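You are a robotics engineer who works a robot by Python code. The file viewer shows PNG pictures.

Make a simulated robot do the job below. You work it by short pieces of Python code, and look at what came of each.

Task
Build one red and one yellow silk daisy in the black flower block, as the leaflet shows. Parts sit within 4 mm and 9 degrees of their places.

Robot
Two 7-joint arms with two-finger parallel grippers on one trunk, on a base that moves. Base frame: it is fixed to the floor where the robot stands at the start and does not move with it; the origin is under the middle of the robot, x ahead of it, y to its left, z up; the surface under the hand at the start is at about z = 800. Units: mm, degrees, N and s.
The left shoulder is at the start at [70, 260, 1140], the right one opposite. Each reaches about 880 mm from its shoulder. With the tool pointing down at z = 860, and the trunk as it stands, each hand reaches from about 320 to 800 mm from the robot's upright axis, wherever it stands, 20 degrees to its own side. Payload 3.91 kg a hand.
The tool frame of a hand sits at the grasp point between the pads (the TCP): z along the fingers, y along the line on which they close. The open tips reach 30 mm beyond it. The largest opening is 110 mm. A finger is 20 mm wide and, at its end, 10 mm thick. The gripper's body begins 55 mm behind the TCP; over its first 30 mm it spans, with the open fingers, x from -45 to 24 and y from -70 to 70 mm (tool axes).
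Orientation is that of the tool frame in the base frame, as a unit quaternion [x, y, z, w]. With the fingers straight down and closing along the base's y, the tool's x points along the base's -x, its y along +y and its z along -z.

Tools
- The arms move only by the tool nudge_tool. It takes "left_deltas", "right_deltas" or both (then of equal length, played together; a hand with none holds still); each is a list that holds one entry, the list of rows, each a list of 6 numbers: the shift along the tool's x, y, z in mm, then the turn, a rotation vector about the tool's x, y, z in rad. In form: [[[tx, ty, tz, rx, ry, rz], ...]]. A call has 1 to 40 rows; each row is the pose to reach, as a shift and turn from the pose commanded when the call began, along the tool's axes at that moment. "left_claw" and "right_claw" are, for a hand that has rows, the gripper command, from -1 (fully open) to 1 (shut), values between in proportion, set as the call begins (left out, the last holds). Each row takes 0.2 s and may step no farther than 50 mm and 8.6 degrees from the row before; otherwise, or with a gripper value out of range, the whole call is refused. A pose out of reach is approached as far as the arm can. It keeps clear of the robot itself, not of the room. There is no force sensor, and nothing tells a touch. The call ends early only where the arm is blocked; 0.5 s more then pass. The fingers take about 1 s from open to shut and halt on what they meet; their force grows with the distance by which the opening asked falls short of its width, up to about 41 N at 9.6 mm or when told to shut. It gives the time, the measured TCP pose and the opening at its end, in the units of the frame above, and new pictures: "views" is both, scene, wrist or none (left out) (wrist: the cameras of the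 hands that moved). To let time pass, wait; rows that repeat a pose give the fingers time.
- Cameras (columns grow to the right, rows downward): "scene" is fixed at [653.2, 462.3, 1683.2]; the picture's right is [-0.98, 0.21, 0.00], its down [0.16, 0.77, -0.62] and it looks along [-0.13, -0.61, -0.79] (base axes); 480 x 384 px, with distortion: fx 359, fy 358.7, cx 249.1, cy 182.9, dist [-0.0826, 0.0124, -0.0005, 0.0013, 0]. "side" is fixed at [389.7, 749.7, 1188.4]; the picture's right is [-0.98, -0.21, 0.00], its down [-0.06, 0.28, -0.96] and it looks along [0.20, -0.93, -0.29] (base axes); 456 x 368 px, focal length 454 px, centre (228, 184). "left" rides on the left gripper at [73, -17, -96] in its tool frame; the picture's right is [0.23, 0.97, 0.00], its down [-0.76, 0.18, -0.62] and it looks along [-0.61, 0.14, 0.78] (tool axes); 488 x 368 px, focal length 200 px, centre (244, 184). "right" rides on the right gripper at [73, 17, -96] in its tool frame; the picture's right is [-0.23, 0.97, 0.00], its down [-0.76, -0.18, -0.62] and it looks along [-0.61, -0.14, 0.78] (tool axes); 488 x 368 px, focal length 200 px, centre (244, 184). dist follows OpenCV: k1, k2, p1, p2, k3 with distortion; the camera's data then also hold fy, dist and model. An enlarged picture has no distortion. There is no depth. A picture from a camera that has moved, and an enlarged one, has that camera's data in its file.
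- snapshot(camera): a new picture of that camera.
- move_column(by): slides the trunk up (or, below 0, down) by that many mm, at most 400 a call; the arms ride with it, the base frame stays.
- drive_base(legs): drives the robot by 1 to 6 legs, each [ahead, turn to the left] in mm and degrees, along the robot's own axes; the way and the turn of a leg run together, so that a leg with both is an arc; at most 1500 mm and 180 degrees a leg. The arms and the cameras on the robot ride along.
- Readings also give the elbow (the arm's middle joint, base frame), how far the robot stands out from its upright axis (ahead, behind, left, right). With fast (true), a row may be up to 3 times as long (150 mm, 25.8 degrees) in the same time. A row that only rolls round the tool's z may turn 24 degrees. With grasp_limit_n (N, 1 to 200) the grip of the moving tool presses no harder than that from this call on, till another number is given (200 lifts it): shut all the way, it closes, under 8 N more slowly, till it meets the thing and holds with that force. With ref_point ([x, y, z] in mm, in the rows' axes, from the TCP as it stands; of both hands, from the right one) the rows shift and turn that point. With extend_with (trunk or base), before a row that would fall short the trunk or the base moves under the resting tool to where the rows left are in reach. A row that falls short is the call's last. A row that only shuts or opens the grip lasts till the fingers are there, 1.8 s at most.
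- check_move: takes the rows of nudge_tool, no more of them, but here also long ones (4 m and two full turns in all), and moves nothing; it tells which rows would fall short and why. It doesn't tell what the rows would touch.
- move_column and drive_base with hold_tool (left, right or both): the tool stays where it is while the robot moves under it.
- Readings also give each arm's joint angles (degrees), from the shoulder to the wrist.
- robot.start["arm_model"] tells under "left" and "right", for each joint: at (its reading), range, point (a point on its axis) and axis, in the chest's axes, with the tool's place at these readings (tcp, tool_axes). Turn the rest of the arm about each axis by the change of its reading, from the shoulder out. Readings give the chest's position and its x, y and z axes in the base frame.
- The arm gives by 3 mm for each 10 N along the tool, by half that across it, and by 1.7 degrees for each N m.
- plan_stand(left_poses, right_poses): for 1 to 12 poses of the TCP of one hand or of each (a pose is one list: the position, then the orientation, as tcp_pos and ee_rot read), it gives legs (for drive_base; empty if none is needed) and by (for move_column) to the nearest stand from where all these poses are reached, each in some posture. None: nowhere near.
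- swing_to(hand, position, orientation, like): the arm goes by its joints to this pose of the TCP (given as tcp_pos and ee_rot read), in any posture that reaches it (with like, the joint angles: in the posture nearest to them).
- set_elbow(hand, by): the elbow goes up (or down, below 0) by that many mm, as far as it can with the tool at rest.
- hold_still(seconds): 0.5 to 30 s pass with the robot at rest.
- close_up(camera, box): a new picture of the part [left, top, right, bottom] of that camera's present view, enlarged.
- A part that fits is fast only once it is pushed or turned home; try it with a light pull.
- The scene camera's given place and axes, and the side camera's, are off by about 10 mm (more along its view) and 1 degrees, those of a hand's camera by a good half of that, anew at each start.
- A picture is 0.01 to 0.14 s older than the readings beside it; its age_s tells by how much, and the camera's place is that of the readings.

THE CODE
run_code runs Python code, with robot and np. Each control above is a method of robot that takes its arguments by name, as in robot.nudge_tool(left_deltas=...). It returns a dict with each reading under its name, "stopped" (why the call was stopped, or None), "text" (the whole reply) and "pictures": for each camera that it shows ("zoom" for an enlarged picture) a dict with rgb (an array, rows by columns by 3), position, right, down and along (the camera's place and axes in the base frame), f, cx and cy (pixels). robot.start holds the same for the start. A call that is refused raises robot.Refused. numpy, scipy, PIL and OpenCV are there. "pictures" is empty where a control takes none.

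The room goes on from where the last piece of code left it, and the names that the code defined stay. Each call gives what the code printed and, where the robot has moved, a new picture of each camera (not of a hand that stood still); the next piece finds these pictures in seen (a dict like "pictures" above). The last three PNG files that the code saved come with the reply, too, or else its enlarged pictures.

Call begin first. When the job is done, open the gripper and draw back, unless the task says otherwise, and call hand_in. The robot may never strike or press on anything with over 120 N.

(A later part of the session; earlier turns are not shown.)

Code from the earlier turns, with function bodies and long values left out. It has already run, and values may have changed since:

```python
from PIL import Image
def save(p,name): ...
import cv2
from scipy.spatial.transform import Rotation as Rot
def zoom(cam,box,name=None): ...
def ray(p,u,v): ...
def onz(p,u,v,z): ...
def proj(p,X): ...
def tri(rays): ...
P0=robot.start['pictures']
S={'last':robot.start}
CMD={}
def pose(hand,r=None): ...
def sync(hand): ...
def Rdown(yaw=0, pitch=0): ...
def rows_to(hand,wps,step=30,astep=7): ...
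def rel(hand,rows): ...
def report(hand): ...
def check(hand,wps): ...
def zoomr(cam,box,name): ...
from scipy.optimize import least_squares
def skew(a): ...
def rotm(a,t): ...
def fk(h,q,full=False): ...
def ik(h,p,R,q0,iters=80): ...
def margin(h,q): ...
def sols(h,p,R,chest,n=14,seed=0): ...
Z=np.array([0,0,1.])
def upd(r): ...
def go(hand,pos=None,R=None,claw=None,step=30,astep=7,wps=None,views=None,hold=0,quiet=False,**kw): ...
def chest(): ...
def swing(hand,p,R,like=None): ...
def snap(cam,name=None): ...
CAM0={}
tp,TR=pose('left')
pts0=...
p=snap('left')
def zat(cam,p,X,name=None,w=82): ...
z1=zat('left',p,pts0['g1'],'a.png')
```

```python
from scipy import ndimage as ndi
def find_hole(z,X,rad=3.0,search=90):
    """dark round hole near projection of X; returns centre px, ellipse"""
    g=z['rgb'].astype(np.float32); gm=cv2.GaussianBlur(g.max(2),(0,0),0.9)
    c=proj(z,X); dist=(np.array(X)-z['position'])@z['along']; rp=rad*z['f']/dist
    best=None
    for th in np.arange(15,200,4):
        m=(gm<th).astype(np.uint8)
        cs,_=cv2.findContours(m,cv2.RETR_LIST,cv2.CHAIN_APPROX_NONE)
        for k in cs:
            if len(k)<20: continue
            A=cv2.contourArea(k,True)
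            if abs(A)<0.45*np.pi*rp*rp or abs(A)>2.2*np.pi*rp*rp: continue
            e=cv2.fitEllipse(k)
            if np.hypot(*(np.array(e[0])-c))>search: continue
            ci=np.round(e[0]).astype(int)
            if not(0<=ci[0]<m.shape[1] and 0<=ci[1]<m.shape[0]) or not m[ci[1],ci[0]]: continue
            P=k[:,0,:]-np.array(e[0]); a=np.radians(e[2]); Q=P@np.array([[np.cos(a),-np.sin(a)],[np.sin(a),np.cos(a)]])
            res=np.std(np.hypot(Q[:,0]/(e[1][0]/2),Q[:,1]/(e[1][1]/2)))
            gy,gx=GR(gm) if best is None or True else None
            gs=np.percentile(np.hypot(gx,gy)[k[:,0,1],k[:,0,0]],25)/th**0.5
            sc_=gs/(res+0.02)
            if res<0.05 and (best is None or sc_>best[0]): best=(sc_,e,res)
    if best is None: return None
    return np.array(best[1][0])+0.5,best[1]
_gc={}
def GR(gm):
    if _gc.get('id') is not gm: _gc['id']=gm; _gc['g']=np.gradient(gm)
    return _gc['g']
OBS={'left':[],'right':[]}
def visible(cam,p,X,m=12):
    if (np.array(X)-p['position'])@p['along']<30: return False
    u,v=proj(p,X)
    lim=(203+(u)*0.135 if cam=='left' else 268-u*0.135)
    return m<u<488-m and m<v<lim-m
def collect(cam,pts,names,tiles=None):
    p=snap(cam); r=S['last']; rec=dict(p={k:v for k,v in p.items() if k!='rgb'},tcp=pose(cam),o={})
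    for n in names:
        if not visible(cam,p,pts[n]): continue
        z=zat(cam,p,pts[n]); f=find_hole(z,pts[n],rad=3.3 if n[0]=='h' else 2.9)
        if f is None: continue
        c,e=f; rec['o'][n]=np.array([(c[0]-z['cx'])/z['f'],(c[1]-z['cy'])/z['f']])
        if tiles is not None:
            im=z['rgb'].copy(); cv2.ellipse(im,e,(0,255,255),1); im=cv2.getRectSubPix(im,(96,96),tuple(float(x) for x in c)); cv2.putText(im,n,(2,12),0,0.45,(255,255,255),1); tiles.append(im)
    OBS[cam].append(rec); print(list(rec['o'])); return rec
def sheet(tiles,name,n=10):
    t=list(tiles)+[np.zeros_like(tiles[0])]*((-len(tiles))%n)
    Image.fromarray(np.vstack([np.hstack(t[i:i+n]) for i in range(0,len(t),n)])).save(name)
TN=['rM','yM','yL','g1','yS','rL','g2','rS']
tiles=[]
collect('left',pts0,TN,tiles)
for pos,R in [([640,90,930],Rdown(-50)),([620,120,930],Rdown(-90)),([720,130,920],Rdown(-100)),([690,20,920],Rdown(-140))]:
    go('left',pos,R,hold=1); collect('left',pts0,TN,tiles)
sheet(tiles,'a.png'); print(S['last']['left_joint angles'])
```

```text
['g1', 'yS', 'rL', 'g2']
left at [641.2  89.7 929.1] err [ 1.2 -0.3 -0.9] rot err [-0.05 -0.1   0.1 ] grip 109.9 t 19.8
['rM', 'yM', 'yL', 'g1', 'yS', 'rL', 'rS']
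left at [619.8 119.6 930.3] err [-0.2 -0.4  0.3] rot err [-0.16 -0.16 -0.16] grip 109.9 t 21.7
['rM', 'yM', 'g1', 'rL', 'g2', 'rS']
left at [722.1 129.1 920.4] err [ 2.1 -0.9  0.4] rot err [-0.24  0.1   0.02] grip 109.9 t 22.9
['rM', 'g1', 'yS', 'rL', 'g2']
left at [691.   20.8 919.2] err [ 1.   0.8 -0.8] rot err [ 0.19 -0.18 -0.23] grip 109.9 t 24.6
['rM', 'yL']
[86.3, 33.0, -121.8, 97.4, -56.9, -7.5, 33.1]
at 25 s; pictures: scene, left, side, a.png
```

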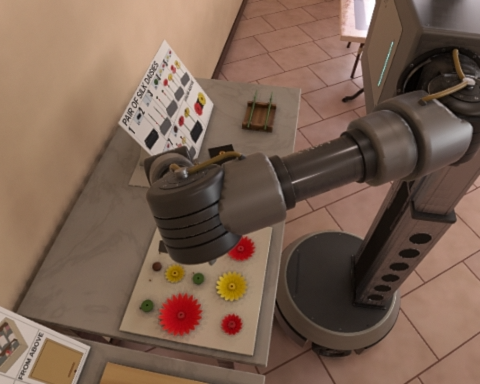

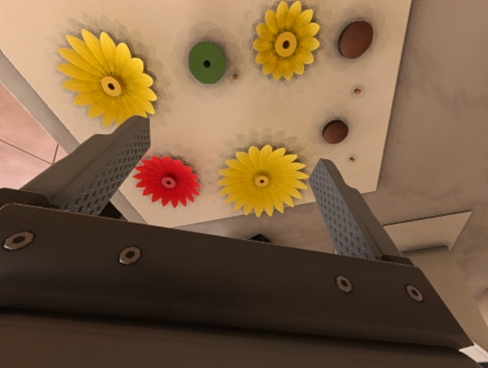

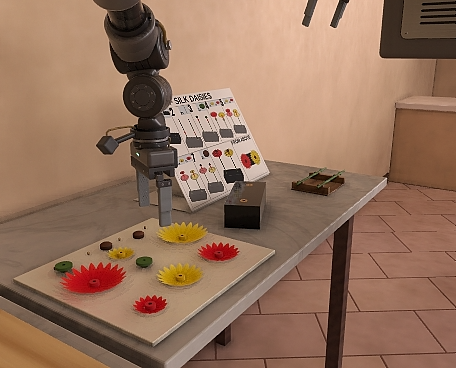

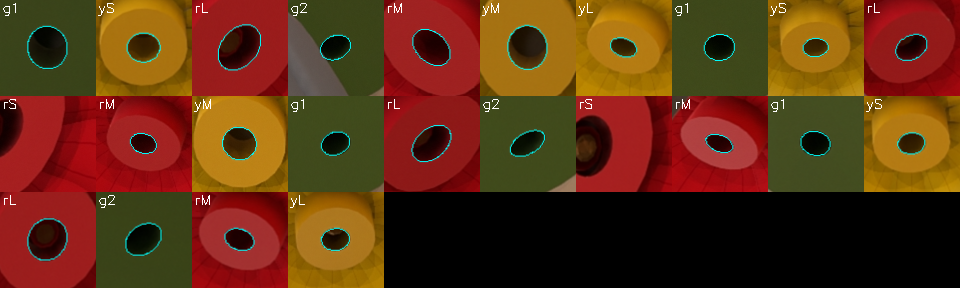

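```python
for rec in OBS['left']: rec['o'].pop('rS',None)
def camRt(p): return np.array(p['position'],float),Rot.from_matrix(np.array([p['right'],p['down'],p['along']]).T).as_matrix()
NOM={'left':(np.array([73,-17,-96.]),),'right':(np.array([73,17,-96.]),)}
for h in NOM:
    s=1 if h=='left' else -1
    al=-NOM[h][0]/np.linalg.norm(NOM[h][0]); rt=np.array([0.2271*s,0.9739,0]); rt-=al*(rt@al); rt/=np.linalg.norm(rt)
    NOM[h]=(NOM[h][0],Rot.from_matrix(np.array([rt,np.cross(al,rt),al]).T).as_matrix())
def basepose(cam,rec,src):
    if src=='cam': return camRt(rec['p'])
    tp,TR=rec['tcp']; return tp+TR.apply(NOM[cam][0]),TR.as_matrix()@NOM[cam][1]
def BA(cam,pts,src='cam',focal=False,verbose=True,sp=0.4,sr=0.1):
    recs=[r for r in OBS[cam] if r['o']]; names=sorted({n for r in recs for n in r['o']})
    bp=[basepose(cam,r,src) for r in recs]
    def un(x): return x[:3],x[3:6],x[6],x[7:7+3*len(names)].reshape(-1,3),x[7+3*len(names):].reshape(-1,6)
    def res(x,split=False):
        dt,dr,df,X,N=un(x); out=[]; dR=Rot.from_rotvec(np.radians(dr)).as_matrix()
        for r,(o,R),nn in zip(recs,bp,N):
            o2=o+R@dt+nn[:3]; R2=Rot.from_rotvec(np.radians(nn[3:])).as_matrix()@R@dR
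            for n,uv in r['o'].items():
                q=R2.T@(X[names.index(n)]-o2); out+=list((q[:2]/q[2]*(1+df/100)-uv)*1200/0.7)
        if split: return np.array(out)*0.7
        return np.r_[out,dt/8,dr/1.0,df/(2 if focal else 0.001),(N[:,:3]/sp).ravel(),(N[:,3:]/sr).ravel()]
    x0=np.r_[np.zeros(7),np.array([pts[n] for n in names]).ravel(),np.zeros(6*len(recs))]
    s=least_squares(res,x0,loss='soft_l1',f_scale=2.5)
    dt,dr,df,X,N=un(s.x); sdv=np.sqrt(np.diag(np.linalg.inv(s.jac.T@s.jac)))
    if verbose:
        print(src,'cost',round(s.cost,1),'px rms',res(s.x,True).std().round(2),'max',np.abs(res(s.x,True)).max().round(1),'dt',dt.round(2),'dr',dr.round(3),'df',round(df,2),'sd',sdv[:7].round(2),'pose noise',N.std(0).round(2))
    return dict(dt=dt,dr=dr,df=df,X=dict(zip(names,X)),N=N,sd=dict(zip(names,sdv[7:7+3*len(names)].reshape(-1,3))))
for src in('cam','tcp'):
    b=BA('left',pts0,src)
    for n in b['X']: print('  ',n,b['X'][n].round(1),b['sd'][n].round(2))
for rec in OBS['left']:
    o,R=camRt(rec['p']); tp,TR=rec['tcp']; print(TR.inv().apply(o-tp).round(2),np.degrees(Rot.from_matrix(TR.inv().as_matrix()@R@NOM['left'][1].T).as_rotvec()).round(2))
```

```text
cam cost 6.1 px rms 0.14 max 0.4 dt [5.14 7.13 4.71] dr [-0.094  0.028 -0.657] df -0.0 sd [0.98 5.33 6.64 0.22 0.25 0.26 0.  ] pose noise [0.29 0.11 0.31 0.04 0.04 0.05]
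   g1 [694.2  67.5 828.4] [0.54 0.52 8.47]
   g2 [826.3 113.6 828.9] [0.94 0.88 8.49]
   rL [747.9 152.1 825.5] [0.73 0.72 8.46]
   rM [571.1   3.9 825. ] [0.84 0.78 8.54]
   yL [662.9 -60.8 825.6] [0.77 0.94 8.58]
   yM [614.4 105.  825.6] [0.64 0.71 8.51]
   yS [752.3  40.1 825.3] [0.64 0.65 8.48]
tcp cost 7.5 px rms 0.16 max 0.3 dt [6.27 6.08 4.7 ] dr [-0.92  -0.15  -0.623] df -0.0 sd [0.99 5.21 6.67 0.23 0.25 0.26 0.  ] pose noise [0.28 0.06 0.38 0.03 0.05 0.06]
   g1 [695.6  68.4 828.3] [0.54 0.52 8.4 ]
   g2 [828.4 114.3 827.9] [0.94 0.88 8.43]
   rL [749.7 153.  824.4] [0.72 0.73 8.39]
   rM [572.3   5.7 826.5] [0.83 0.79 8.47]
   yL [664.  -60.1 826. ] [0.78 0.93 8.51]
   yM [615.6 106.1 825.9] [0.64 0.72 8.44]
   yS [753.7  40.8 825.2] [0.64 0.64 8.42]
[ 73.5  -18.4  -95.93] [-0.39 -0.61  0.11]
[ 73.16 -18.7  -95.75] [-0.27 -0.62  0.02]
[ 72.08 -17.74 -95.15] [-0.1  -0.63  0.05]
[ 71.73 -18.27 -94.39] [-0.34 -0.6  -0.05]
[ 70.06 -16.51 -94.08] [-0.11 -0.43 -0.06]
at 25 s; pictures: none, as the robot has not moved
```

```python
b=BA('left',pts0,'cam'); pts=dict(pts0); pts.update(b['X']); pts['rS']=np.array([632,196,825.])
CAL={'left':dict(dt=b['dt'],dr=b['dr']),'right':dict(dt=np.zeros(3),dr=np.zeros(3))}
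def fix(cam,p):
    if cam not in CAL: return p
    o,R=camRt(p); q=dict(p); q['raw']={k:v for k,v in p.items() if k!='rgb'}
    R2=R@Rot.from_rotvec(np.radians(CAL[cam]['dr'])).as_matrix()
    q['position']=o+R@CAL[cam]['dt']; q['right'],q['down'],q['along']=R2.T; return q
def snap(cam,name=None):
    p=robot.snapshot(camera=cam)['pictures'][cam]
    if name: save(p,name)
    return fix(cam,p)
def zoom(cam,box,name=None):
    r=robot.close_up(camera=cam,box=[int(b) for b in box]); p=r['pictures']['zoom']
    if name: save(p,name)
    return fix(cam,p)
def collect(cam,pts,names,tiles=None,search=60):
    p=snap(cam); r=S['last']; rec=dict(p=p['raw'],tcp=pose(cam),o={},q=r[cam+'_joint angles'])
    for n in names:
        if not visible(cam,p,pts[n]): continue
        z=zat(cam,p,pts[n]); f=find_hole(z,pts[n],rad=3.3 if n[0]=='h' else 2.9,search=search)
        if f is None: continue
        c,e=f
        if min(e[1])<0.3*max(e[1]): continue
        rec['o'][n]=np.array([(c[0]-z['cx'])/z['f'],(c[1]-z['cy'])/z['f']])
        if tiles is not None:
            im=z['rgb'].copy(); cv2.ellipse(im,e,(0,255,255),1); im=cv2.getRectSubPix(im,(96,96),tuple(float(x) for x in c)); cv2.putText(im,n,(2,12),0,0.45,(255,255,255),1); tiles.append(im)
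    OBS[cam].append(rec); print(list(rec['o'])); return rec
def Rt(yaw,pitch=0,roll=0): return Rdown(yaw,pitch)*Rot.from_euler('x',roll,degrees=True)
tiles=[]
for pos,R in [([660,60,940],Rt(-190)),([660,80,950],Rt(-190,-25)),([690,70,940],Rt(-140,-25)),([680,100,940],Rt(-110,0,25)),([660,100,940],Rt(-110,0,-20)),([650,130,930],Rt(-90,20)),([620,80,930],Rt(-30,15)),([620,160,900],Rt(-30,0))]:
    try: go('left',pos,R,hold=1)
    except RuntimeError: pass
    collect('left',pts,TN,tiles)
sheet(tiles,'a.png'); print(S['last']['left_joint angles'])
```

```text
cam cost 6.1 px rms 0.14 max 0.4 dt [5.14 7.13 4.71] dr [-0.094  0.028 -0.657] df -0.0 sd [0.98 5.33 6.64 0.22 0.25 0.26 0.  ] pose noise [0.29 0.11 0.31 0.04 0.04 0.05]
left at [661.7  59.  939.8] err [ 1.7 -1.  -0.2] rot err [-0.01 -0.11 -0.33] grip 109.9 t 26.5
['rM', 'yM', 'yL', 'g1', 'rS']
left at [660.2  78.5 948.7] err [ 0.2 -1.5 -1.3] rot err [ 0.05  0.19 -0.22] grip 109.9 t 28.0
['rM', 'yM', 'yL', 'g1', 'yS', 'rL']
left at [689.7  68.9 939.9] err [-0.3 -1.1 -0.1] rot err [-0.07 -0.08 -0.15] grip 109.9 t 30.1
['yM', 'g1', 'yS', 'rL', 'g2', 'rS']
left at [680.2 100.8 939.4] err [ 0.2  0.8 -0.6] rot err [-0.07 -0.01 -0.26] grip 109.9 t 32.4
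['rM', 'yM', 'g1', 'yS', 'rL']
left at [660.  100.1 939.5] err [ 0.   0.1 -0.5] rot err [-0.   -0.1  -0.26] grip 109.9 t 34.2
['rM', 'yM', 'yL', 'g1', 'yS', 'rL', 'g2']
left at [650.6 129.4 928.8] err [ 0.6 -0.6 -1.2] rot err [ 0.05 -0.07  0.09] grip 109.9 t 35.8
['rM', 'yM', 'yL', 'g1', 'yS', 'rL', 'g2']
left at [621.6  81.5 930.6] err [1.6 1.5 0.6] rot err [-0.18 -0.05  0.17] grip 109.9 t 38.2
['rM', 'yM', 'g1', 'yS', 'g2']
left at [620.7 158.9 899.4] err [ 0.7 -1.1 -0.6] rot err [-0.22  0.06  0.09] grip 109.9 t 39.2
['rM', 'yM', 'g1', 'rL', 'rS']
[78.3, 57.4, -116.6, 114.5, -58.2, -20.0, 132.9]
at 39 s; pictures: scene, left, side, a.png
```

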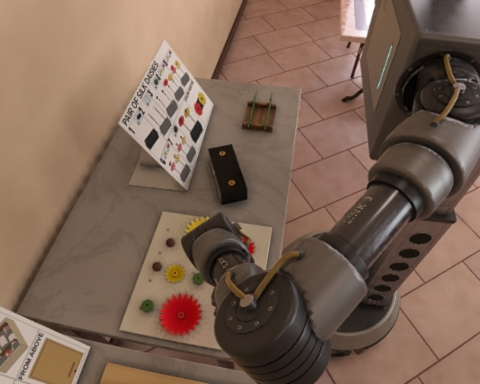

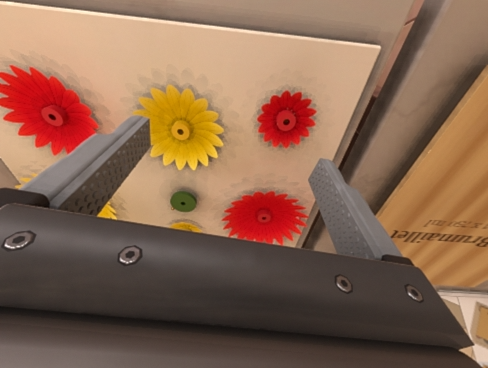

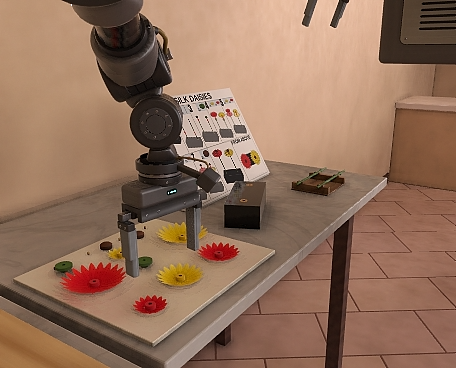

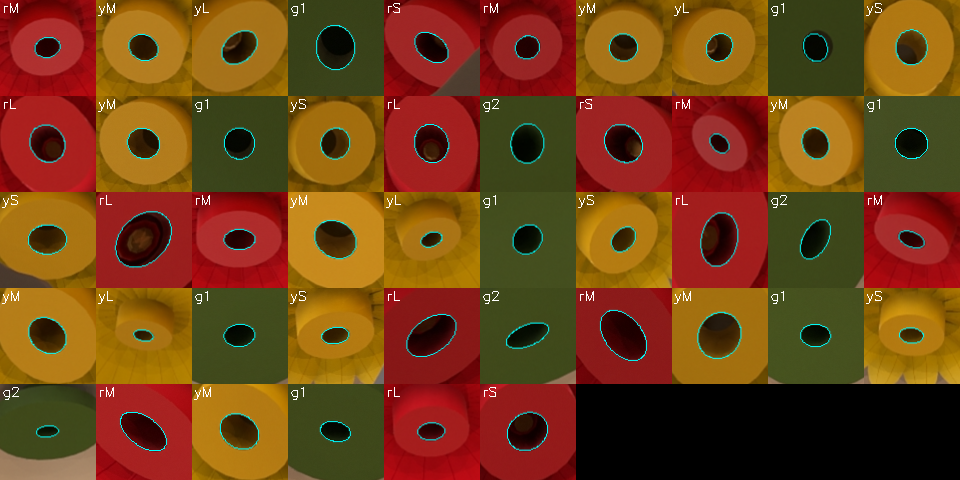

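```python
for src,fo in(('cam',False),('cam',True),('tcp',False),('tcp',True)):
    b=BA('left',pts,src,focal=fo)
    if not fo:
        for n in b['X']: print('  ',n,b['X'][n].round(1),b['sd'][n].round(2))
        print(b['N'].round(2))
for rec in OBS['left']:
    o,R=camRt(rec['p']); tp,TR=rec['tcp']; print(TR.inv().apply(o-tp).round(2),(o-tp-TR.apply(NOM['left'][0])).round(2),np.degrees(Rot.from_matrix(R@NOM['left'][1].T@TR.inv().as_matrix()).as_rotvec()).round(2))
```

```text
cam cost 33.3 px rms 0.24 max 1.5 dt [4.59 2.05 9.78] dr [-0.147  0.17  -0.84 ] df -0.0 sd [0.32 0.44 0.72 0.06 0.09 0.12 0.  ] pose noise [0.31 0.5  0.31 0.08 0.05 0.07]
   g1 [693.7  68.1 821.2] [0.27 0.23 0.72]
   g2 [825.8 114.7 821.4] [0.7  0.46 0.78]
   rL [747.  153.  818.1] [0.44 0.38 0.73]
   rM [570.7   4.2 818. ] [0.4  0.41 0.75]
   rS [630.9 198.7 818.1] [0.37 0.48 0.76]
   yL [662.9 -60.5 818.3] [0.4  0.59 0.8 ]
   yM [613.6 105.3 818.1] [0.26 0.26 0.72]
   yS [751.8  41.  818.2] [0.43 0.35 0.75]
[[ 0.4   0.2  -0.42  0.03  0.    0.02]
 [-0.36  0.39  0.27  0.01 -0.01 -0.02]
 [ 0.14  0.11 -0.55  0.07 -0.02  0.04]
 [-0.65  0.27  0.27  0.01  0.1  -0.11]
 [-0.09  0.01  0.3  -0.03  0.05 -0.04]
 [-0.22  0.06  0.15 -0.01  0.04  0.18]
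 [ 0.25 -0.14 -0.42 -0.01 -0.05  0.01]
 [-0.1  -0.95 -0.06 -0.24 -0.01 -0.01]
 [ 0.12  0.42  0.03  0.07 -0.04 -0.06]
 [ 0.18 -0.2   0.21  0.03 -0.01 -0.02]
 [-0.12  0.51  0.29  0.01  0.05  0.01]
 [ 0.57 -1.27 -0.39 -0.12  0.02 -0.  ]
 [-0.12 -0.03  0.22  0.02 -0.07 -0.12]]
cam cost 33.2 px rms 0.24 max 1.5 dt [4.58 2.08 9.92] dr [-0.14   0.173 -0.839] df -0.08 sd [0.32 0.45 0.8  0.07 0.09 0.12 0.2 ] pose noise [0.31 0.5  0.31 0.08 0.05 0.07]
tcp cost 41.7 px rms 0.26 max 1.4 dt [ 4.38  1.18 12.65] dr [-0.7    0.213 -0.853] df 0.0 sd [0.33 0.45 0.75 0.06 0.09 0.12 0.  ] pose noise [0.38 0.47 0.42 0.08 0.06 0.09]
   g1 [694.7  68.2 819.6] [0.27 0.23 0.71]
   g2 [826.5 114.7 819.6] [0.71 0.45 0.77]
   rL [747.9 152.8 816.4] [0.45 0.38 0.72]
   rM [572.3   4.7 816.8] [0.41 0.42 0.74]
   rS [632.1 198.3 816.6] [0.38 0.49 0.75]
   yL [664.1 -60.  816.8] [0.4 0.6 0.8]
   yM [614.9 105.3 816.6] [0.27 0.27 0.71]
   yS [752.7  41.2 816.6] [0.43 0.35 0.75]
[[ 0.04  0.46  0.28  0.11 -0.07 -0.08]
 [-0.66  0.2   0.67 -0.02 -0.06 -0.06]
 [ 0.55 -0.2  -0.79 -0.02  0.03  0.02]
 [-0.7  -0.24 -0.28  0.01  0.04 -0.07]
 [-0.04 -0.41 -0.22 -0.06 -0.03  0.06]
 [-0.29  0.43 -0.15  0.1   0.04  0.24]
 [ 0.22  0.46  0.36  0.1  -0.05  0.01]
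 [ 0.42  0.2  -0.37  0.02 -0.14 -0.03]
 [ 0.52 -1.04  0.02 -0.16 -0.06  0.05]
 [ 0.22 -0.01  0.22 -0.06  0.04  0.08]
 [ 0.01  0.18  0.65  0.01  0.01  0.02]
 [-0.22 -0.8  -0.5  -0.08  0.09 -0.04]
 [-0.14  0.39  0.11  0.03  0.07 -0.12]]
tcp cost 41.5 px rms 0.26 max 1.3 dt [ 4.39  1.13 12.48] dr [-0.709  0.209 -0.855] df 0.1 sd [0.33 0.46 0.82 0.07 0.09 0.12 0.2 ] pose noise [0.38 0.47 0.42 0.08 0.06 0.09]
[ 73.5  -18.4  -95.93] [-1.4  -0.52 -0.07] [-0.21 -0.69 -0.11]
[ 73.16 -18.7  -95.75] [-1.4  -0.97 -0.25] [-0.3  -0.6  -0.02]
[ 72.08 -17.74 -95.15] [-0.74 -0.92 -0.84] [-0.63 -0.1  -0.05]
[ 71.73 -18.27 -94.39] [-1.48 -1.03 -1.6 ] [-0.65 -0.23  0.05]
[ 70.06 -16.51 -94.08] [-1.94 -2.25 -1.93] [-0.36  0.26  0.06]
[ 71.01 -16.89 -94.96] [-1.97  0.24 -1.05] [0.08 0.58 0.07]
[ 71.96 -17.29 -96.73] [-1.18  0.51  0.23] [ 0.04  0.49 -0.05]
[ 73.72 -18.6  -94.64] [-0.08  2.01 -0.93] [-0.38  0.23 -0.08]
[ 69.96 -17.6  -95.47] [-1.77 -2.59 -0.22] [-0.54  0.06  0.35]
[ 72.19 -17.68 -95.55] [-0.74 -0.59 -0.66] [-0.7   0.02 -0.08]
[ 70.98 -18.16 -95.57] [-1.16 -2.05  0.29] [-0.48 -0.22  0.06]
[ 73.92 -17.85 -95.79] [-1.15 -0.32 -0.44] [-0.08 -0.52  0.02]
[ 73.62 -16.81 -95.11] [-0.44  0.47 -0.89] [-0.15 -0.39 -0.04]
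at 39 s; pictures: none, as the robot has not moved
```

```python
b=BA('left',pts,'cam'); pts.update(b['X']); CAL['left']=dict(dt=b['dt'],dr=b['dr'])
bt=BA('left',pts,'tcp')
HE={'left':(NOM['left'][0]+NOM['left'][1]@bt['dt'],NOM['left'][1]@Rot.from_rotvec(np.radians(bt['dr'])).as_matrix())}
print(HE)
def toolcam(cam,p):
    q=dict(p); q['position']=HE[cam][0]; q['right'],q['down'],q['along']=HE[cam][1].T; return q
def claw_for(w): return 1-2*w/110
def overlay(z,P,name,col=(0,255,255)):
    im=z['rgb'].copy()
    for X in P:
        u,v=proj(z,X); cv2.circle(im,(int(round((u-0.5)*8)),int(round((v-0.5)*8))),16,col,-1,cv2.LINE_AA,3)
    Image.fromarray(im).save(name)
go('left',[650,150,930],Rdown(-60),claw=claw_for(24),hold=5)
p=snap('left'); w=S['last']['left_grip_width']
z=zat('left',toolcam('left',p),[0,0,18],w=120); zt=toolcam('left',z)
overlay(zt,[[x,s*w/2,zz] for x in(-10,10) for s in(-1,1) for zz in (30,0)],'a.png')
zoom('side',[90,120,200,230],'b.png')
```

```text
cam cost 33.3 px rms 0.24 max 1.5 dt [4.59 2.05 9.78] dr [-0.147  0.17  -0.84 ] df -0.0 sd [0.32 0.44 0.72 0.06 0.09 0.12 0.  ] pose noise [0.31 0.5  0.31 0.08 0.05 0.07]
tcp cost 41.7 px rms 0.26 max 1.4 dt [ 4.38  1.18 12.65] dr [-0.7    0.213 -0.853] df 0.0 sd [0.33 0.45 0.75 0.06 0.09 0.12 0.  ] pose noise [0.38 0.47 0.42 0.08 0.06 0.09]
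{'left': (array([ 65.50743436, -10.75687913, -86.75164274]), array([[ 0.24058432, -0.75675698, -0.60781417],
       [ 0.97060673,  0.19173823,  0.14546142],
       [ 0.00646227, -0.62494426,  0.78064263]]))}
left at [648.9 150.8 930. ] err [-1.1  0.8  0. ] rot err [-0.24  0.27 -0.1 ] grip 24.4 t 41.2
at 41 s; pictures: scene, left, side, a.png, b.png
```

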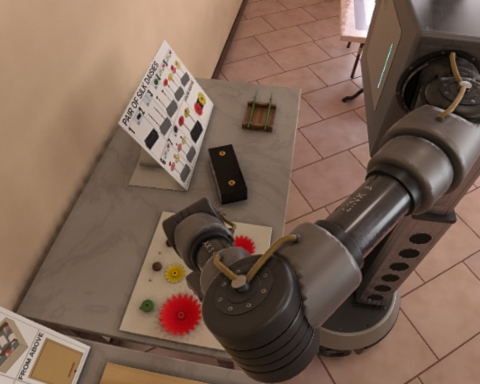

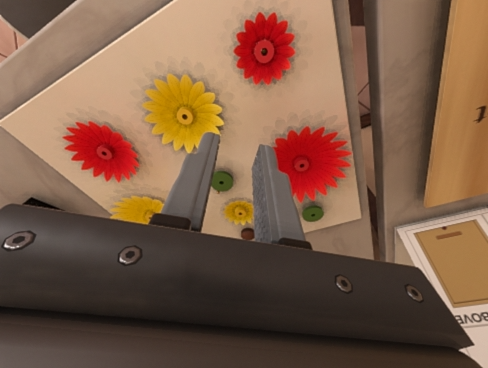

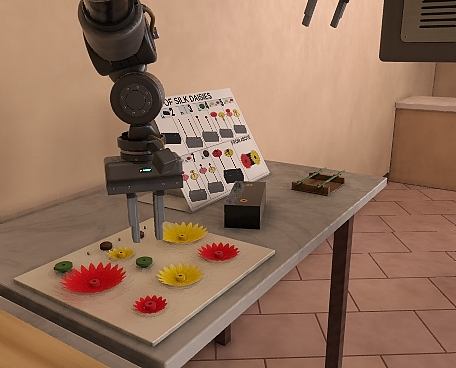

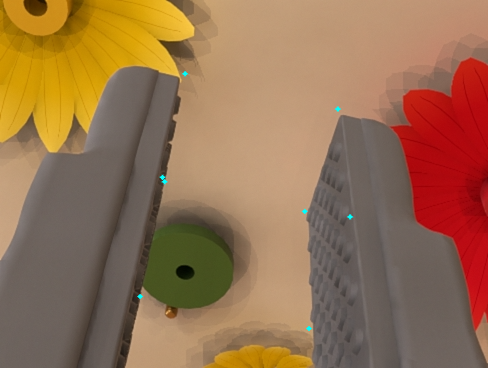

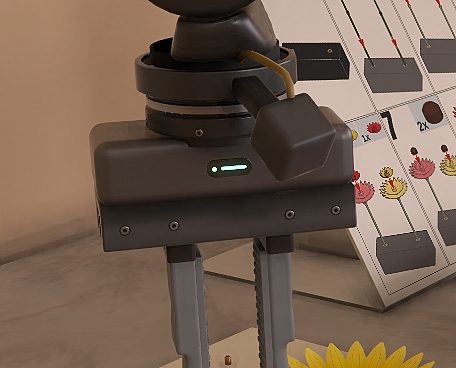

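```python
go('left',[640,260,1050],Rdown(-60),claw=-1)
s=sols('right',[500,-220,980],Rdown(30),chest()); print(s)
swing('right',[500,-220,980],Rdown(30),[75,20,-100,110,-72,-15,130])
p=snap('right')
for n in('hN','hF'): print(proj(p,pts[n]))
zat('right',p,pts['hN'],'a.png')
```

```text
left at [ 640.1  260.2 1049.5] err [ 0.1  0.2 -0.5] rot err [-0.2   0.11 -0.  ] grip 109.8 t 42.9
[(12, array([  88.,    0., -110.,  107.,  -72.,   -8.,  146.]), array([ 476., -439., 1323.]))]
right at [ 499.5 -219.1  980.9] err [-0.5  0.9  0.9] rot err [-0.3  -0.2   0.13] grip 109.9 t 47.9
[88.3, -0.6, -111.2, 106.9, -70.3, -7.8, 146.1] [478.5, -435.2, 1331.1] None
[255.00468316 154.51699922]
[157.93784835 148.55227936]
at 48 s; pictures: scene, right, left, side, a.png
```

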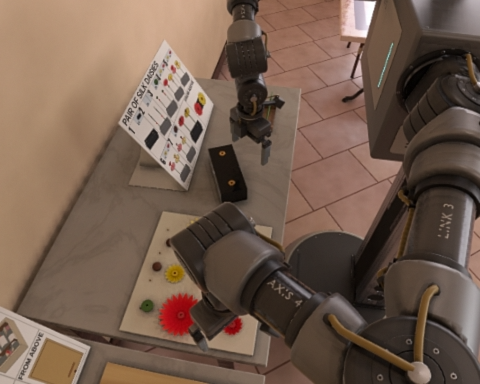

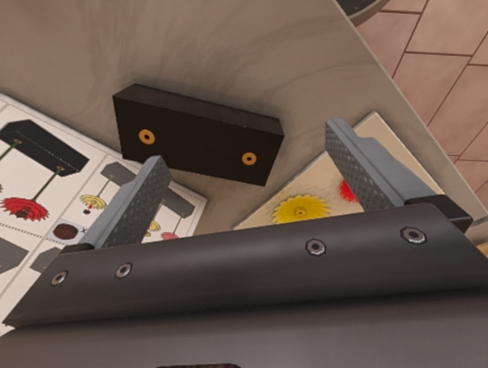

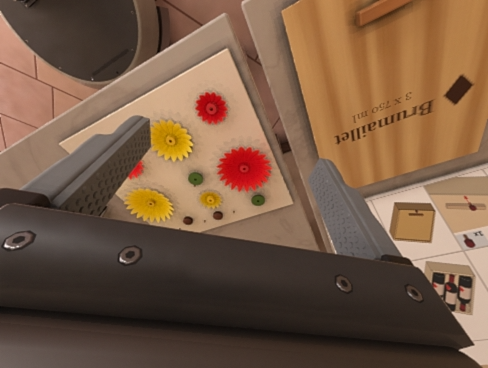

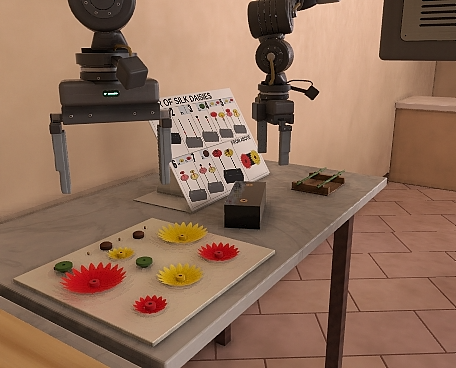

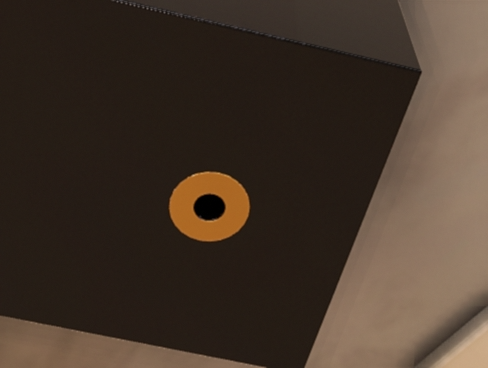

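```python
pts['hN']=onz(p,249.5,158.5,855); pts['hF']=onz(p,147,136.5,855); print(pts['hN'],pts['hF'])
tiles=[]; RN=['hN','hF','rM','yL','yM','g1']
collect('right',pts,RN,tiles,search=120)
for pos,R in [([540,-200,950],Rt(60)),([560,-260,950],Rt(90)),([560,-240,950],Rt(130)),([560,-250,960],Rt(90,-22)),([560,-280,950],Rt(90,22)),([550,-250,960],Rt(70,10,25)),([550,-250,960],Rt(70,10,-20)),([540,-250,950],Rt(20,20))]:
    try: go('right',pos,R,hold=1)
    except RuntimeError: pass
    collect('right',pts,RN,tiles,search=120)
sheet(tiles,'a.png'); print(S['last']['right_joint angles'])
for src in('cam','tcp'):
    b=BA('right',pts,src)
    for n in b['X']: print('  ',n,b['X'][n].round(1),b['sd'][n].round(2))
```

```text
[ 556.21145401 -195.70326945  855.        ] [ 563.41778869 -322.69155893  855.        ]
['hN', 'hF', 'yL']
right at [ 540.7 -200.2  949.2] err [ 0.7 -0.2 -0.8] rot err [-0.27  0.24  0.16] grip 109.9 t 49.4
['hN', 'hF', 'yL']
right at [ 561.5 -260.   949.8] err [ 1.5  0.  -0.2] rot err [ 0.16 -0.    0.  ] grip 109.9 t 50.9
['hN', 'hF']
right at [ 559.  -240.   949.5] err [-1.   0.  -0.5] rot err [-0.15 -0.06  0.1 ] grip 109.9 t 52.5
['hN', 'hF', 'rM']
right at [ 560.4 -250.2  960. ] err [ 0.4 -0.2  0. ] rot err [ 0.08 -0.09 -0.06] grip 109.9 t 54.4
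['hN', 'hF']
right at [ 560.  -279.3  950.4] err [0.  0.7 0.4] rot err [ 0.17 -0.19  0.13] grip 109.9 t 56.5
['hN', 'hF', 'rM', 'yL']
right at [ 550.2 -250.2  959.8] err [ 0.2 -0.2 -0.2] rot err [0.06 0.24 0.11] grip 109.9 t 58.3
['hN', 'hF', 'yL']
right at [ 550.4 -249.9  959.4] err [ 0.4  0.1 -0.6] rot err [-0.05 -0.15 -0.1 ] grip 109.9 t 60.3
['hN', 'hF', 'rM', 'yL']
right at [ 538.9 -251.   950.4] err [-1.1 -1.   0.4] rot err [ 0.25 -0.2   0.04] grip 109.9 t 62.7
['hN', 'hF', 'rM', 'yM']
[80.4, 11.8, -109.2, 111.3, -60.9, -33.0, 143.3]
cam cost 18.5 px rms 0.24 max 0.9 dt [2.25 2.1  8.  ] dr [-0.078 -0.121 -0.557] df -0.0 sd [0.52 0.68 1.17 0.14 0.15 0.15 0.  ] pose noise [0.37 0.41 0.28 0.07 0.06 0.04]
   hF [ 567.  -317.6  856.3] [0.46 0.75 0.94]
   hN [ 558.8 -194.4  855.8] [0.38 0.42 0.98]
   rM [570.1   5.5 816.4] [0.88 1.98 1.63]
   yL [662.3 -60.5 817.6] [1.11 1.46 1.47]
   yM [ 486.8 -172.8  963.9] [3691652.26 8239096.69 4338445.05]
code14:26: RuntimeWarning: invalid value encountered in sqrt
  dt,dr,df,X,N=un(s.x); sdv=np.sqrt(np.diag(np.linalg.inv(s.jac.T@s.jac)))
tcp cost 19.3 px rms 0.26 max 1.1 dt [2.98 1.63 5.96] dr [-0.765 -0.168 -0.543] df 0.0 sd [0.53 0.67 1.18 0.14 0.15 0.15 0.  ] pose noise [0.33 0.35 0.4  0.08 0.05 0.04]
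   hF [ 567.7 -318.5  854.5] [0.47 0.75 0.92]
   hN [ 559.4 -193.8  854. ] [0.39 0.43 0.97]
   rM [570.8   8.3 814.6] [0.89 2.06 1.64]
   yL [664.2 -58.1 815.6] [1.14 1.49 1.46]
   yM [628.7 144.6 797.2] [nan nan nan]
at 63 s; pictures: scene, right, side, a.png
```

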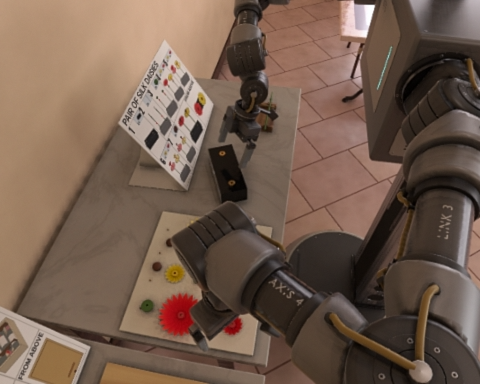

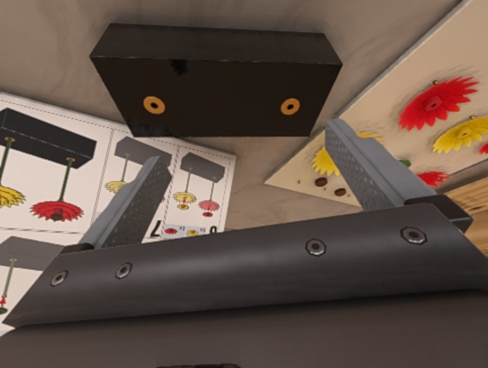

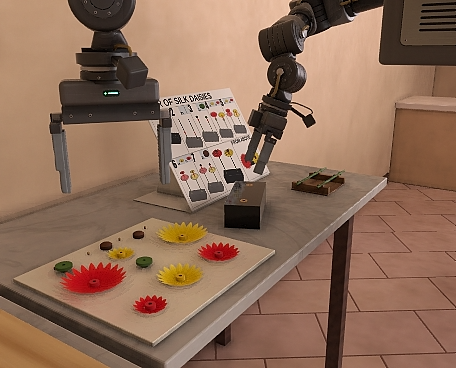

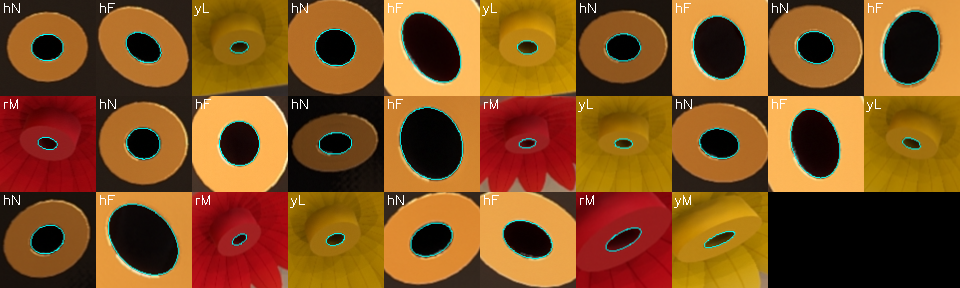

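```python
def BA2(src='cam',sp=0.4,sr=0.08):
    recs=[(c,r) for c in OBS for r in OBS[c] if r['o']]
    cnt={}
    for c,r in recs:
        for n in r['o']: cnt[n]=cnt.get(n,0)+1
    names=sorted(n for n in cnt if cnt[n]>1); bp=[basepose(c,r,src) for c,r in recs]
    def un(x): return x[:12].reshape(2,6),x[12:12+3*len(names)].reshape(-1,3),x[12+3*len(names):].reshape(-1,6)
    def res(x):
        D,X,N=un(x); out=[]; dR=Rot.from_rotvec(np.radians(D[:,3:])).as_matrix(); NR=Rot.from_rotvec(np.radians(N[:,3:])).as_matrix()
        for (c,r),(o,R),nn,nr in zip(recs,bp,N,NR):
            i=int(c=='right'); o2=o+R@D[i,:3]+nn[:3]; R2=nr@R@dR[i]
            for n,uv in r['o'].items():
                if n in names:
                    q=R2.T@(X[names.index(n)]-o2); out+=list((q[:2]/q[2]-uv)*1200/0.5)
        return np.r_[out,(D[:,:3]/8).ravel(),D[:,3:].ravel(),(N[:,:3]/sp).ravel(),(N[:,3:]/sr).ravel()]
    x0=np.r_[np.zeros(12),np.array([pts[n] for n in names]).ravel(),np.zeros(6*len(recs))]
    s=least_squares(res,x0,loss='soft_l1',f_scale=2.5); D,X,N=un(s.x)
    print(src,round(s.cost,1),D.round(2),N.std(0).round(2))
    return D,dict(zip(names,X))
D,X=BA2('cam'); pts.update(X)
CAL={h:dict(dt=D[i,:3],dr=D[i,3:]) for i,h in enumerate(('left','right'))}
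Dt,Xt=BA2('tcp')
HE={h:(NOM[h][0]+NOM[h][1]@Dt[i,:3],NOM[h][1]@Rot.from_rotvec(np.radians(Dt[i,3:])).as_matrix()) for i,h in enumerate(('left','right'))}
for n in X: print(n,X[n].round(1),(Xt[n]-X[n]).round(1))
print(HE['left'][0],HE['right'][0])
def backproj_circle(z,e,zz):
    P=cv2.ellipse2Poly((int(e[0][0]*16),int(e[0][1]*16)),(int(e[1][0]*8),int(e[1][1]*8)),int(round(e[2])),0,360,15)/16+0.5
    Q=np.array([onz(z,u,v,zz) for u,v in P])[:,:2]; A=np.c_[2*Q,np.ones(len(Q))]; s=np.linalg.lstsq(A,(Q**2).sum(1),rcond=None)[0]
    return s[:2],2*np.sqrt(s[2]+s[:2]@s[:2])
p=snap('right')
for n in('hN','hF'):
    z=zat('right',p,pts[n]); c,e=find_hole(z,pts[n],3.3); print(n,backproj_circle(z,e,pts[n][2]))
go('right',[480,-380,1030],Rt(20,0))
swing('right',[400,-490,960],Rdown(-110),[70,56,-100,103,-66,-17,-135])
```

```text
cam 68.8 [[ 4.47  1.97  9.84 -0.13  0.23 -0.93]
 [ 2.55  1.9   7.69 -0.17 -0.26 -0.4 ]] [0.4  0.56 0.36 0.06 0.04 0.07]
tcp 83.5 [[ 4.36  1.3  12.01 -0.7   0.23 -0.88]
 [ 3.46  1.56  7.72 -0.77 -0.4  -0.35]] [0.45 0.51 0.48 0.06 0.05 0.08]
g1 [693.7  68.2 820.9] [ 1.1  0.1 -1.4]
g2 [825.9 114.9 821. ] [ 1.1 -0.1 -1.5]
hF [ 566.8 -317.7  856.2] [ 0.6  0.1 -1.1]
hN [ 558.9 -194.5  856.1] [ 0.8  0.2 -1.3]
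rL [746.9 153.1 817.8] [ 1.1 -0.  -1.4]
rM [570.8   4.  817.8] [ 1.1  0.3 -1.3]
rS [630.7 198.7 817.9] [ 1.2  0.  -1.4]
yL [663.1 -60.7 817.9] [ 1.   0.2 -1.3]
yM [613.5 105.2 817.9] [ 1.2  0.1 -1.4]
yS [751.9  41.2 817.9] [ 1.   0.  -1.4]
[ 65.7961558  -10.84791171 -87.32964562] [ 66.39246709  19.01719861 -90.8790589 ]
hN (array([ 558.95494465, -194.99650959]), np.float64(6.592917872813703))
hF (array([ 567.11978894, -318.15755515]), np.float64(6.574404509394697))
right at [ 478.6 -381.  1030.7] err [-1.4 -1.   0.7] rot err [-0.09 -0.13 -0.08] grip 109.9 t 64.4
right at [ 400.1 -491.2  959. ] err [ 0.1 -1.2 -1. ] rot err [ 0.16 -0.03  0.05] grip 109.9 t 69.5
[85.2, 47.0, -112.8, 122.6, -69.0, -16.6, -107.1] [282.1, -673.7, 1310.3] None
at 70 s; pictures: scene, right, side, 209_zoom.png, 210_zoom.png
```

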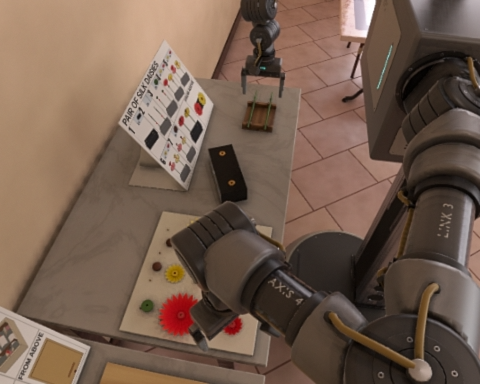

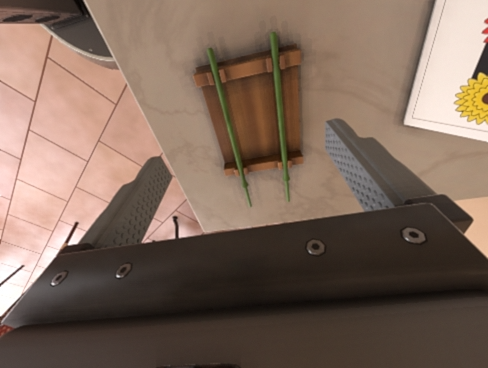

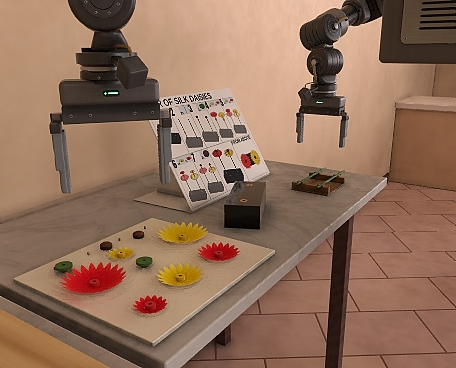

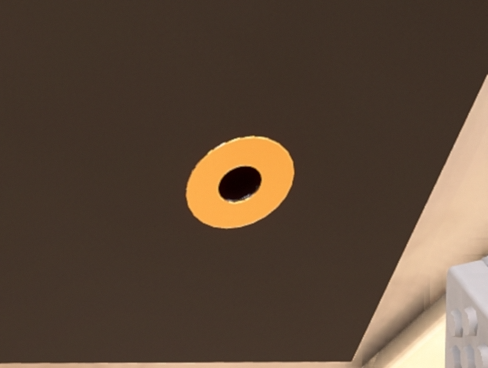

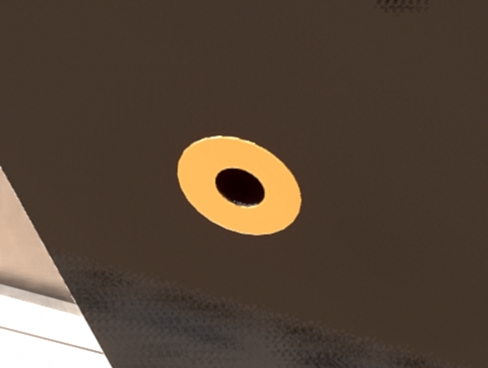

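```python
OFF=np.array([1.1,0.1,-1.4])
A=snap('right'); zA=zoom('right',[130,22,380,212],'a.png')
go('right',[350,-490,930],Rdown(-110),hold=1)
B=snap('right','b.png')
```

```text
right at [ 350.5 -488.3  930.4] err [0.5 1.7 0.4] rot err [ 0.    0.   -0.04] grip 109.9 t 70.6
at 71 s; pictures: scene, right, side, a.png, b.png
```

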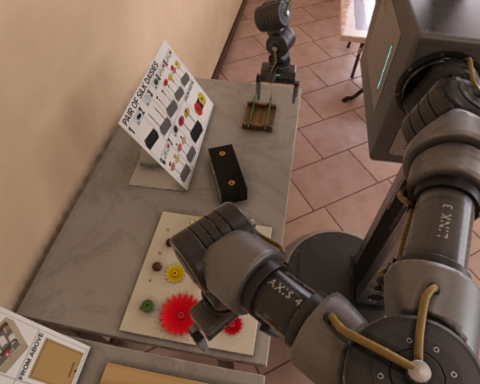

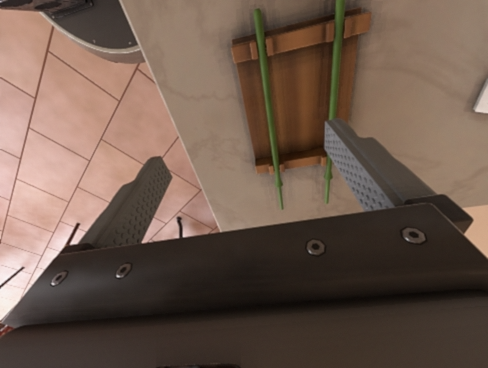

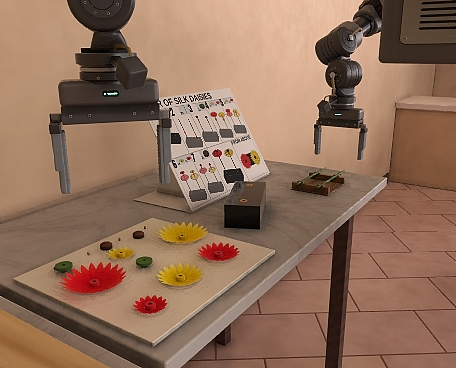

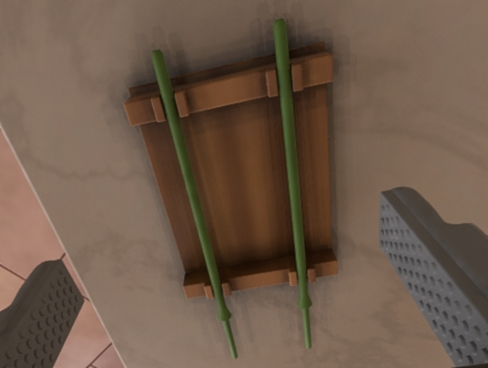

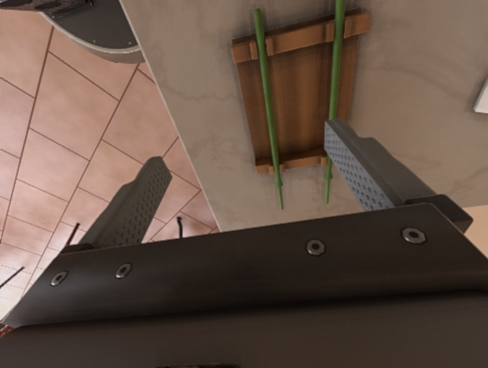

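```python
zB=zoom('right',[160,0,440,212])
go('right',[440,-530,930],Rdown(-110),hold=1)
C=snap('right'); zC=zoom('right',[60,0,340,212],'a.png')
def green(z):
    g=z['rgb'].astype(float); return (g[...,1]-np.maximum(g[...,0],g[...,2]))/(g.sum(2)+30)
def stemlines(z):
    m=green(z)>0.0; lab,n=ndi.label(ndi.binary_opening(m)); out=[]
    for i in range(1,n+1):
        yy,xx=np.nonzero(lab==i)
        if len(yy)<500: continue
        P=np.c_[xx,yy]+0.5; c=P.mean(0); d=np.linalg.svd(P-c,full_matrices=False)[2][0]; d*=np.sign(d[1]); t=(P-c)@d
        out.append((c+d*t.min(),c+d*t.max()))
    return sorted(out,key=lambda o:o[0][0])
L={k:stemlines(z) for k,z in dict(A=zA,B=zB,C=zC).items()}
print(L)
ZZ=dict(A=zA,B=zB,C=zC)
for i in(0,1):
    for j in(0,1):
        print(i,j,tri([ray(ZZ[k],*L[k][i][j]) for k in ('ABC' if i==0 else 'AC')]))
```

```text
right at [ 438.9 -529.4  930. ] err [-1.1  0.6  0. ] rot err [ 0.16 -0.03 -0.04] grip 109.9 t 72.0
{'A': [(array([155.59849843,  50.95772116]), array([234.7933551 , 357.42419329])), (array([278.777982  ,  19.65487819]), array([308.26624245, 347.52102414]))], 'B': [(array([168.98106526,  15.81265037]), array([212.14156696, 363.54448874])), (array([295.31515027, 266.68860483]), array([289.49910649, 353.49994014])), (array([3.14587537e+02, 6.88865465e-02]), array([299.37428083, 208.70958122]))], 'C': [(array([127.58489039,  61.02071506]), array([263.06650031, 367.69151232])), (array([253.2031562 ,  26.07630962]), array([337.63262581, 365.46700697]))]}
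0 0 (array([ 399.82772808, -431.30779059,  826.37498263]), [0.65, 0.33, 0.64])
0 1 (array([ 324.67895158, -623.92727164,  829.05716503]), [1.64, 2.08, 3.37])
1 0 (array([ 455.50298997, -453.0337814 ,  827.15573963]), [0.49, 0.49])
1 1 (array([ 378.35055176, -650.54817941,  827.12207789]), [0.68, 0.68])
at 72 s; pictures: scene, right, side, a.png
```

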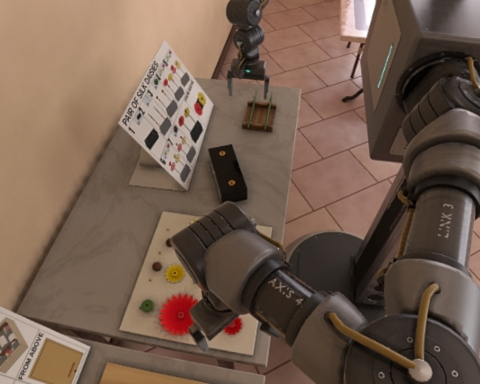

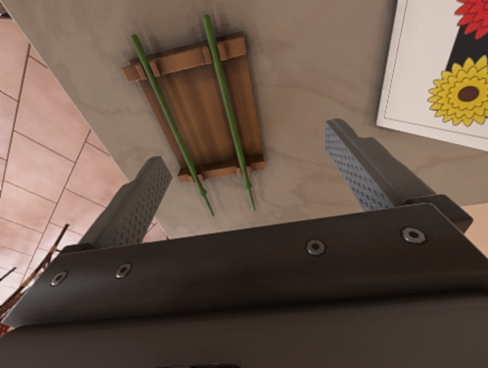

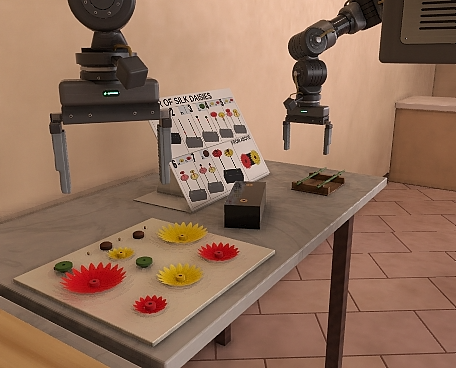

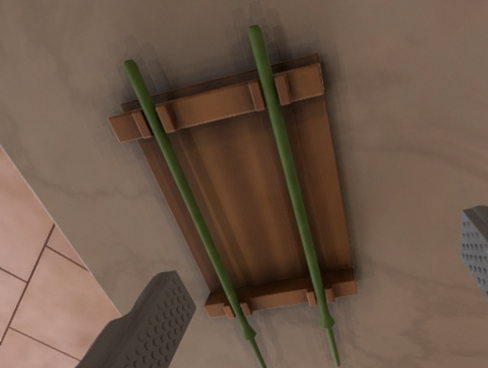

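```python
def rect(z,o,ex,ey,xr,yr,s=4,grid=10):
    xs=np.arange(xr[0],xr[1],1/s)+0.5/s; ys=np.arange(yr[1],yr[0],-1/s)-0.5/s
    G=np.array(o)+xs[None,:,None]*np.array(ex)+ys[:,None,None]*np.array(ey)
    uv=proj(z,G.reshape(-1,3)).reshape(len(ys),len(xs),2).astype(np.float32)-0.5
    im=cv2.remap(z['rgb'],uv[...,0],uv[...,1],cv2.INTER_CUBIC)
    if grid:
        for x in np.arange(np.ceil(xr[0]/grid)*grid,xr[1],grid):
            u=int(round((x-xr[0])*s)); cv2.line(im,(u,0),(u,6),(0,255,255),1); cv2.line(im,(u,im.shape[0]-7),(u,im.shape[0]),(0,255,255),1); cv2.putText(im,'%d'%x,(u-8,17),0,0.33,(255,255,255),1)
        for y in np.arange(np.ceil(yr[0]/grid)*grid,yr[1],grid):
            v=int(round((yr[1]-y)*s)); cv2.line(im,(0,v),(6,v),(0,255,255),1); cv2.line(im,(im.shape[1]-7,v),(im.shape[1],v),(0,255,255),1); cv2.putText(im,'%d'%y,(8,v+4),0,0.33,(255,255,255),1)
    return im
sd_=np.array([np.cos(np.radians(-111.3)),np.sin(np.radians(-111.3)),0]); sn=np.cross(Z,sd_)
ST=[np.array([399.8,-431.6,827.]),np.array([455.5,-453.2,827.])]
z1=zat('right',C,ST[1]+sd_*185); z2=zat('right',C,ST[1]+sd_*15)
ims=[rect(z,ST[i],sd_,sn,(-10,220),(-14,14),4) for z,i in((zA,0),(zB,0),(zC,0),(zA,1),(zC,1),(z1,1),(z2,1))]
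Image.fromarray(np.vstack(ims)).save('a.png'); save(z1,'b.png'); save(z2,'c.png')
```

```text
at 72 s; pictures: a.png, b.png, c.png
```

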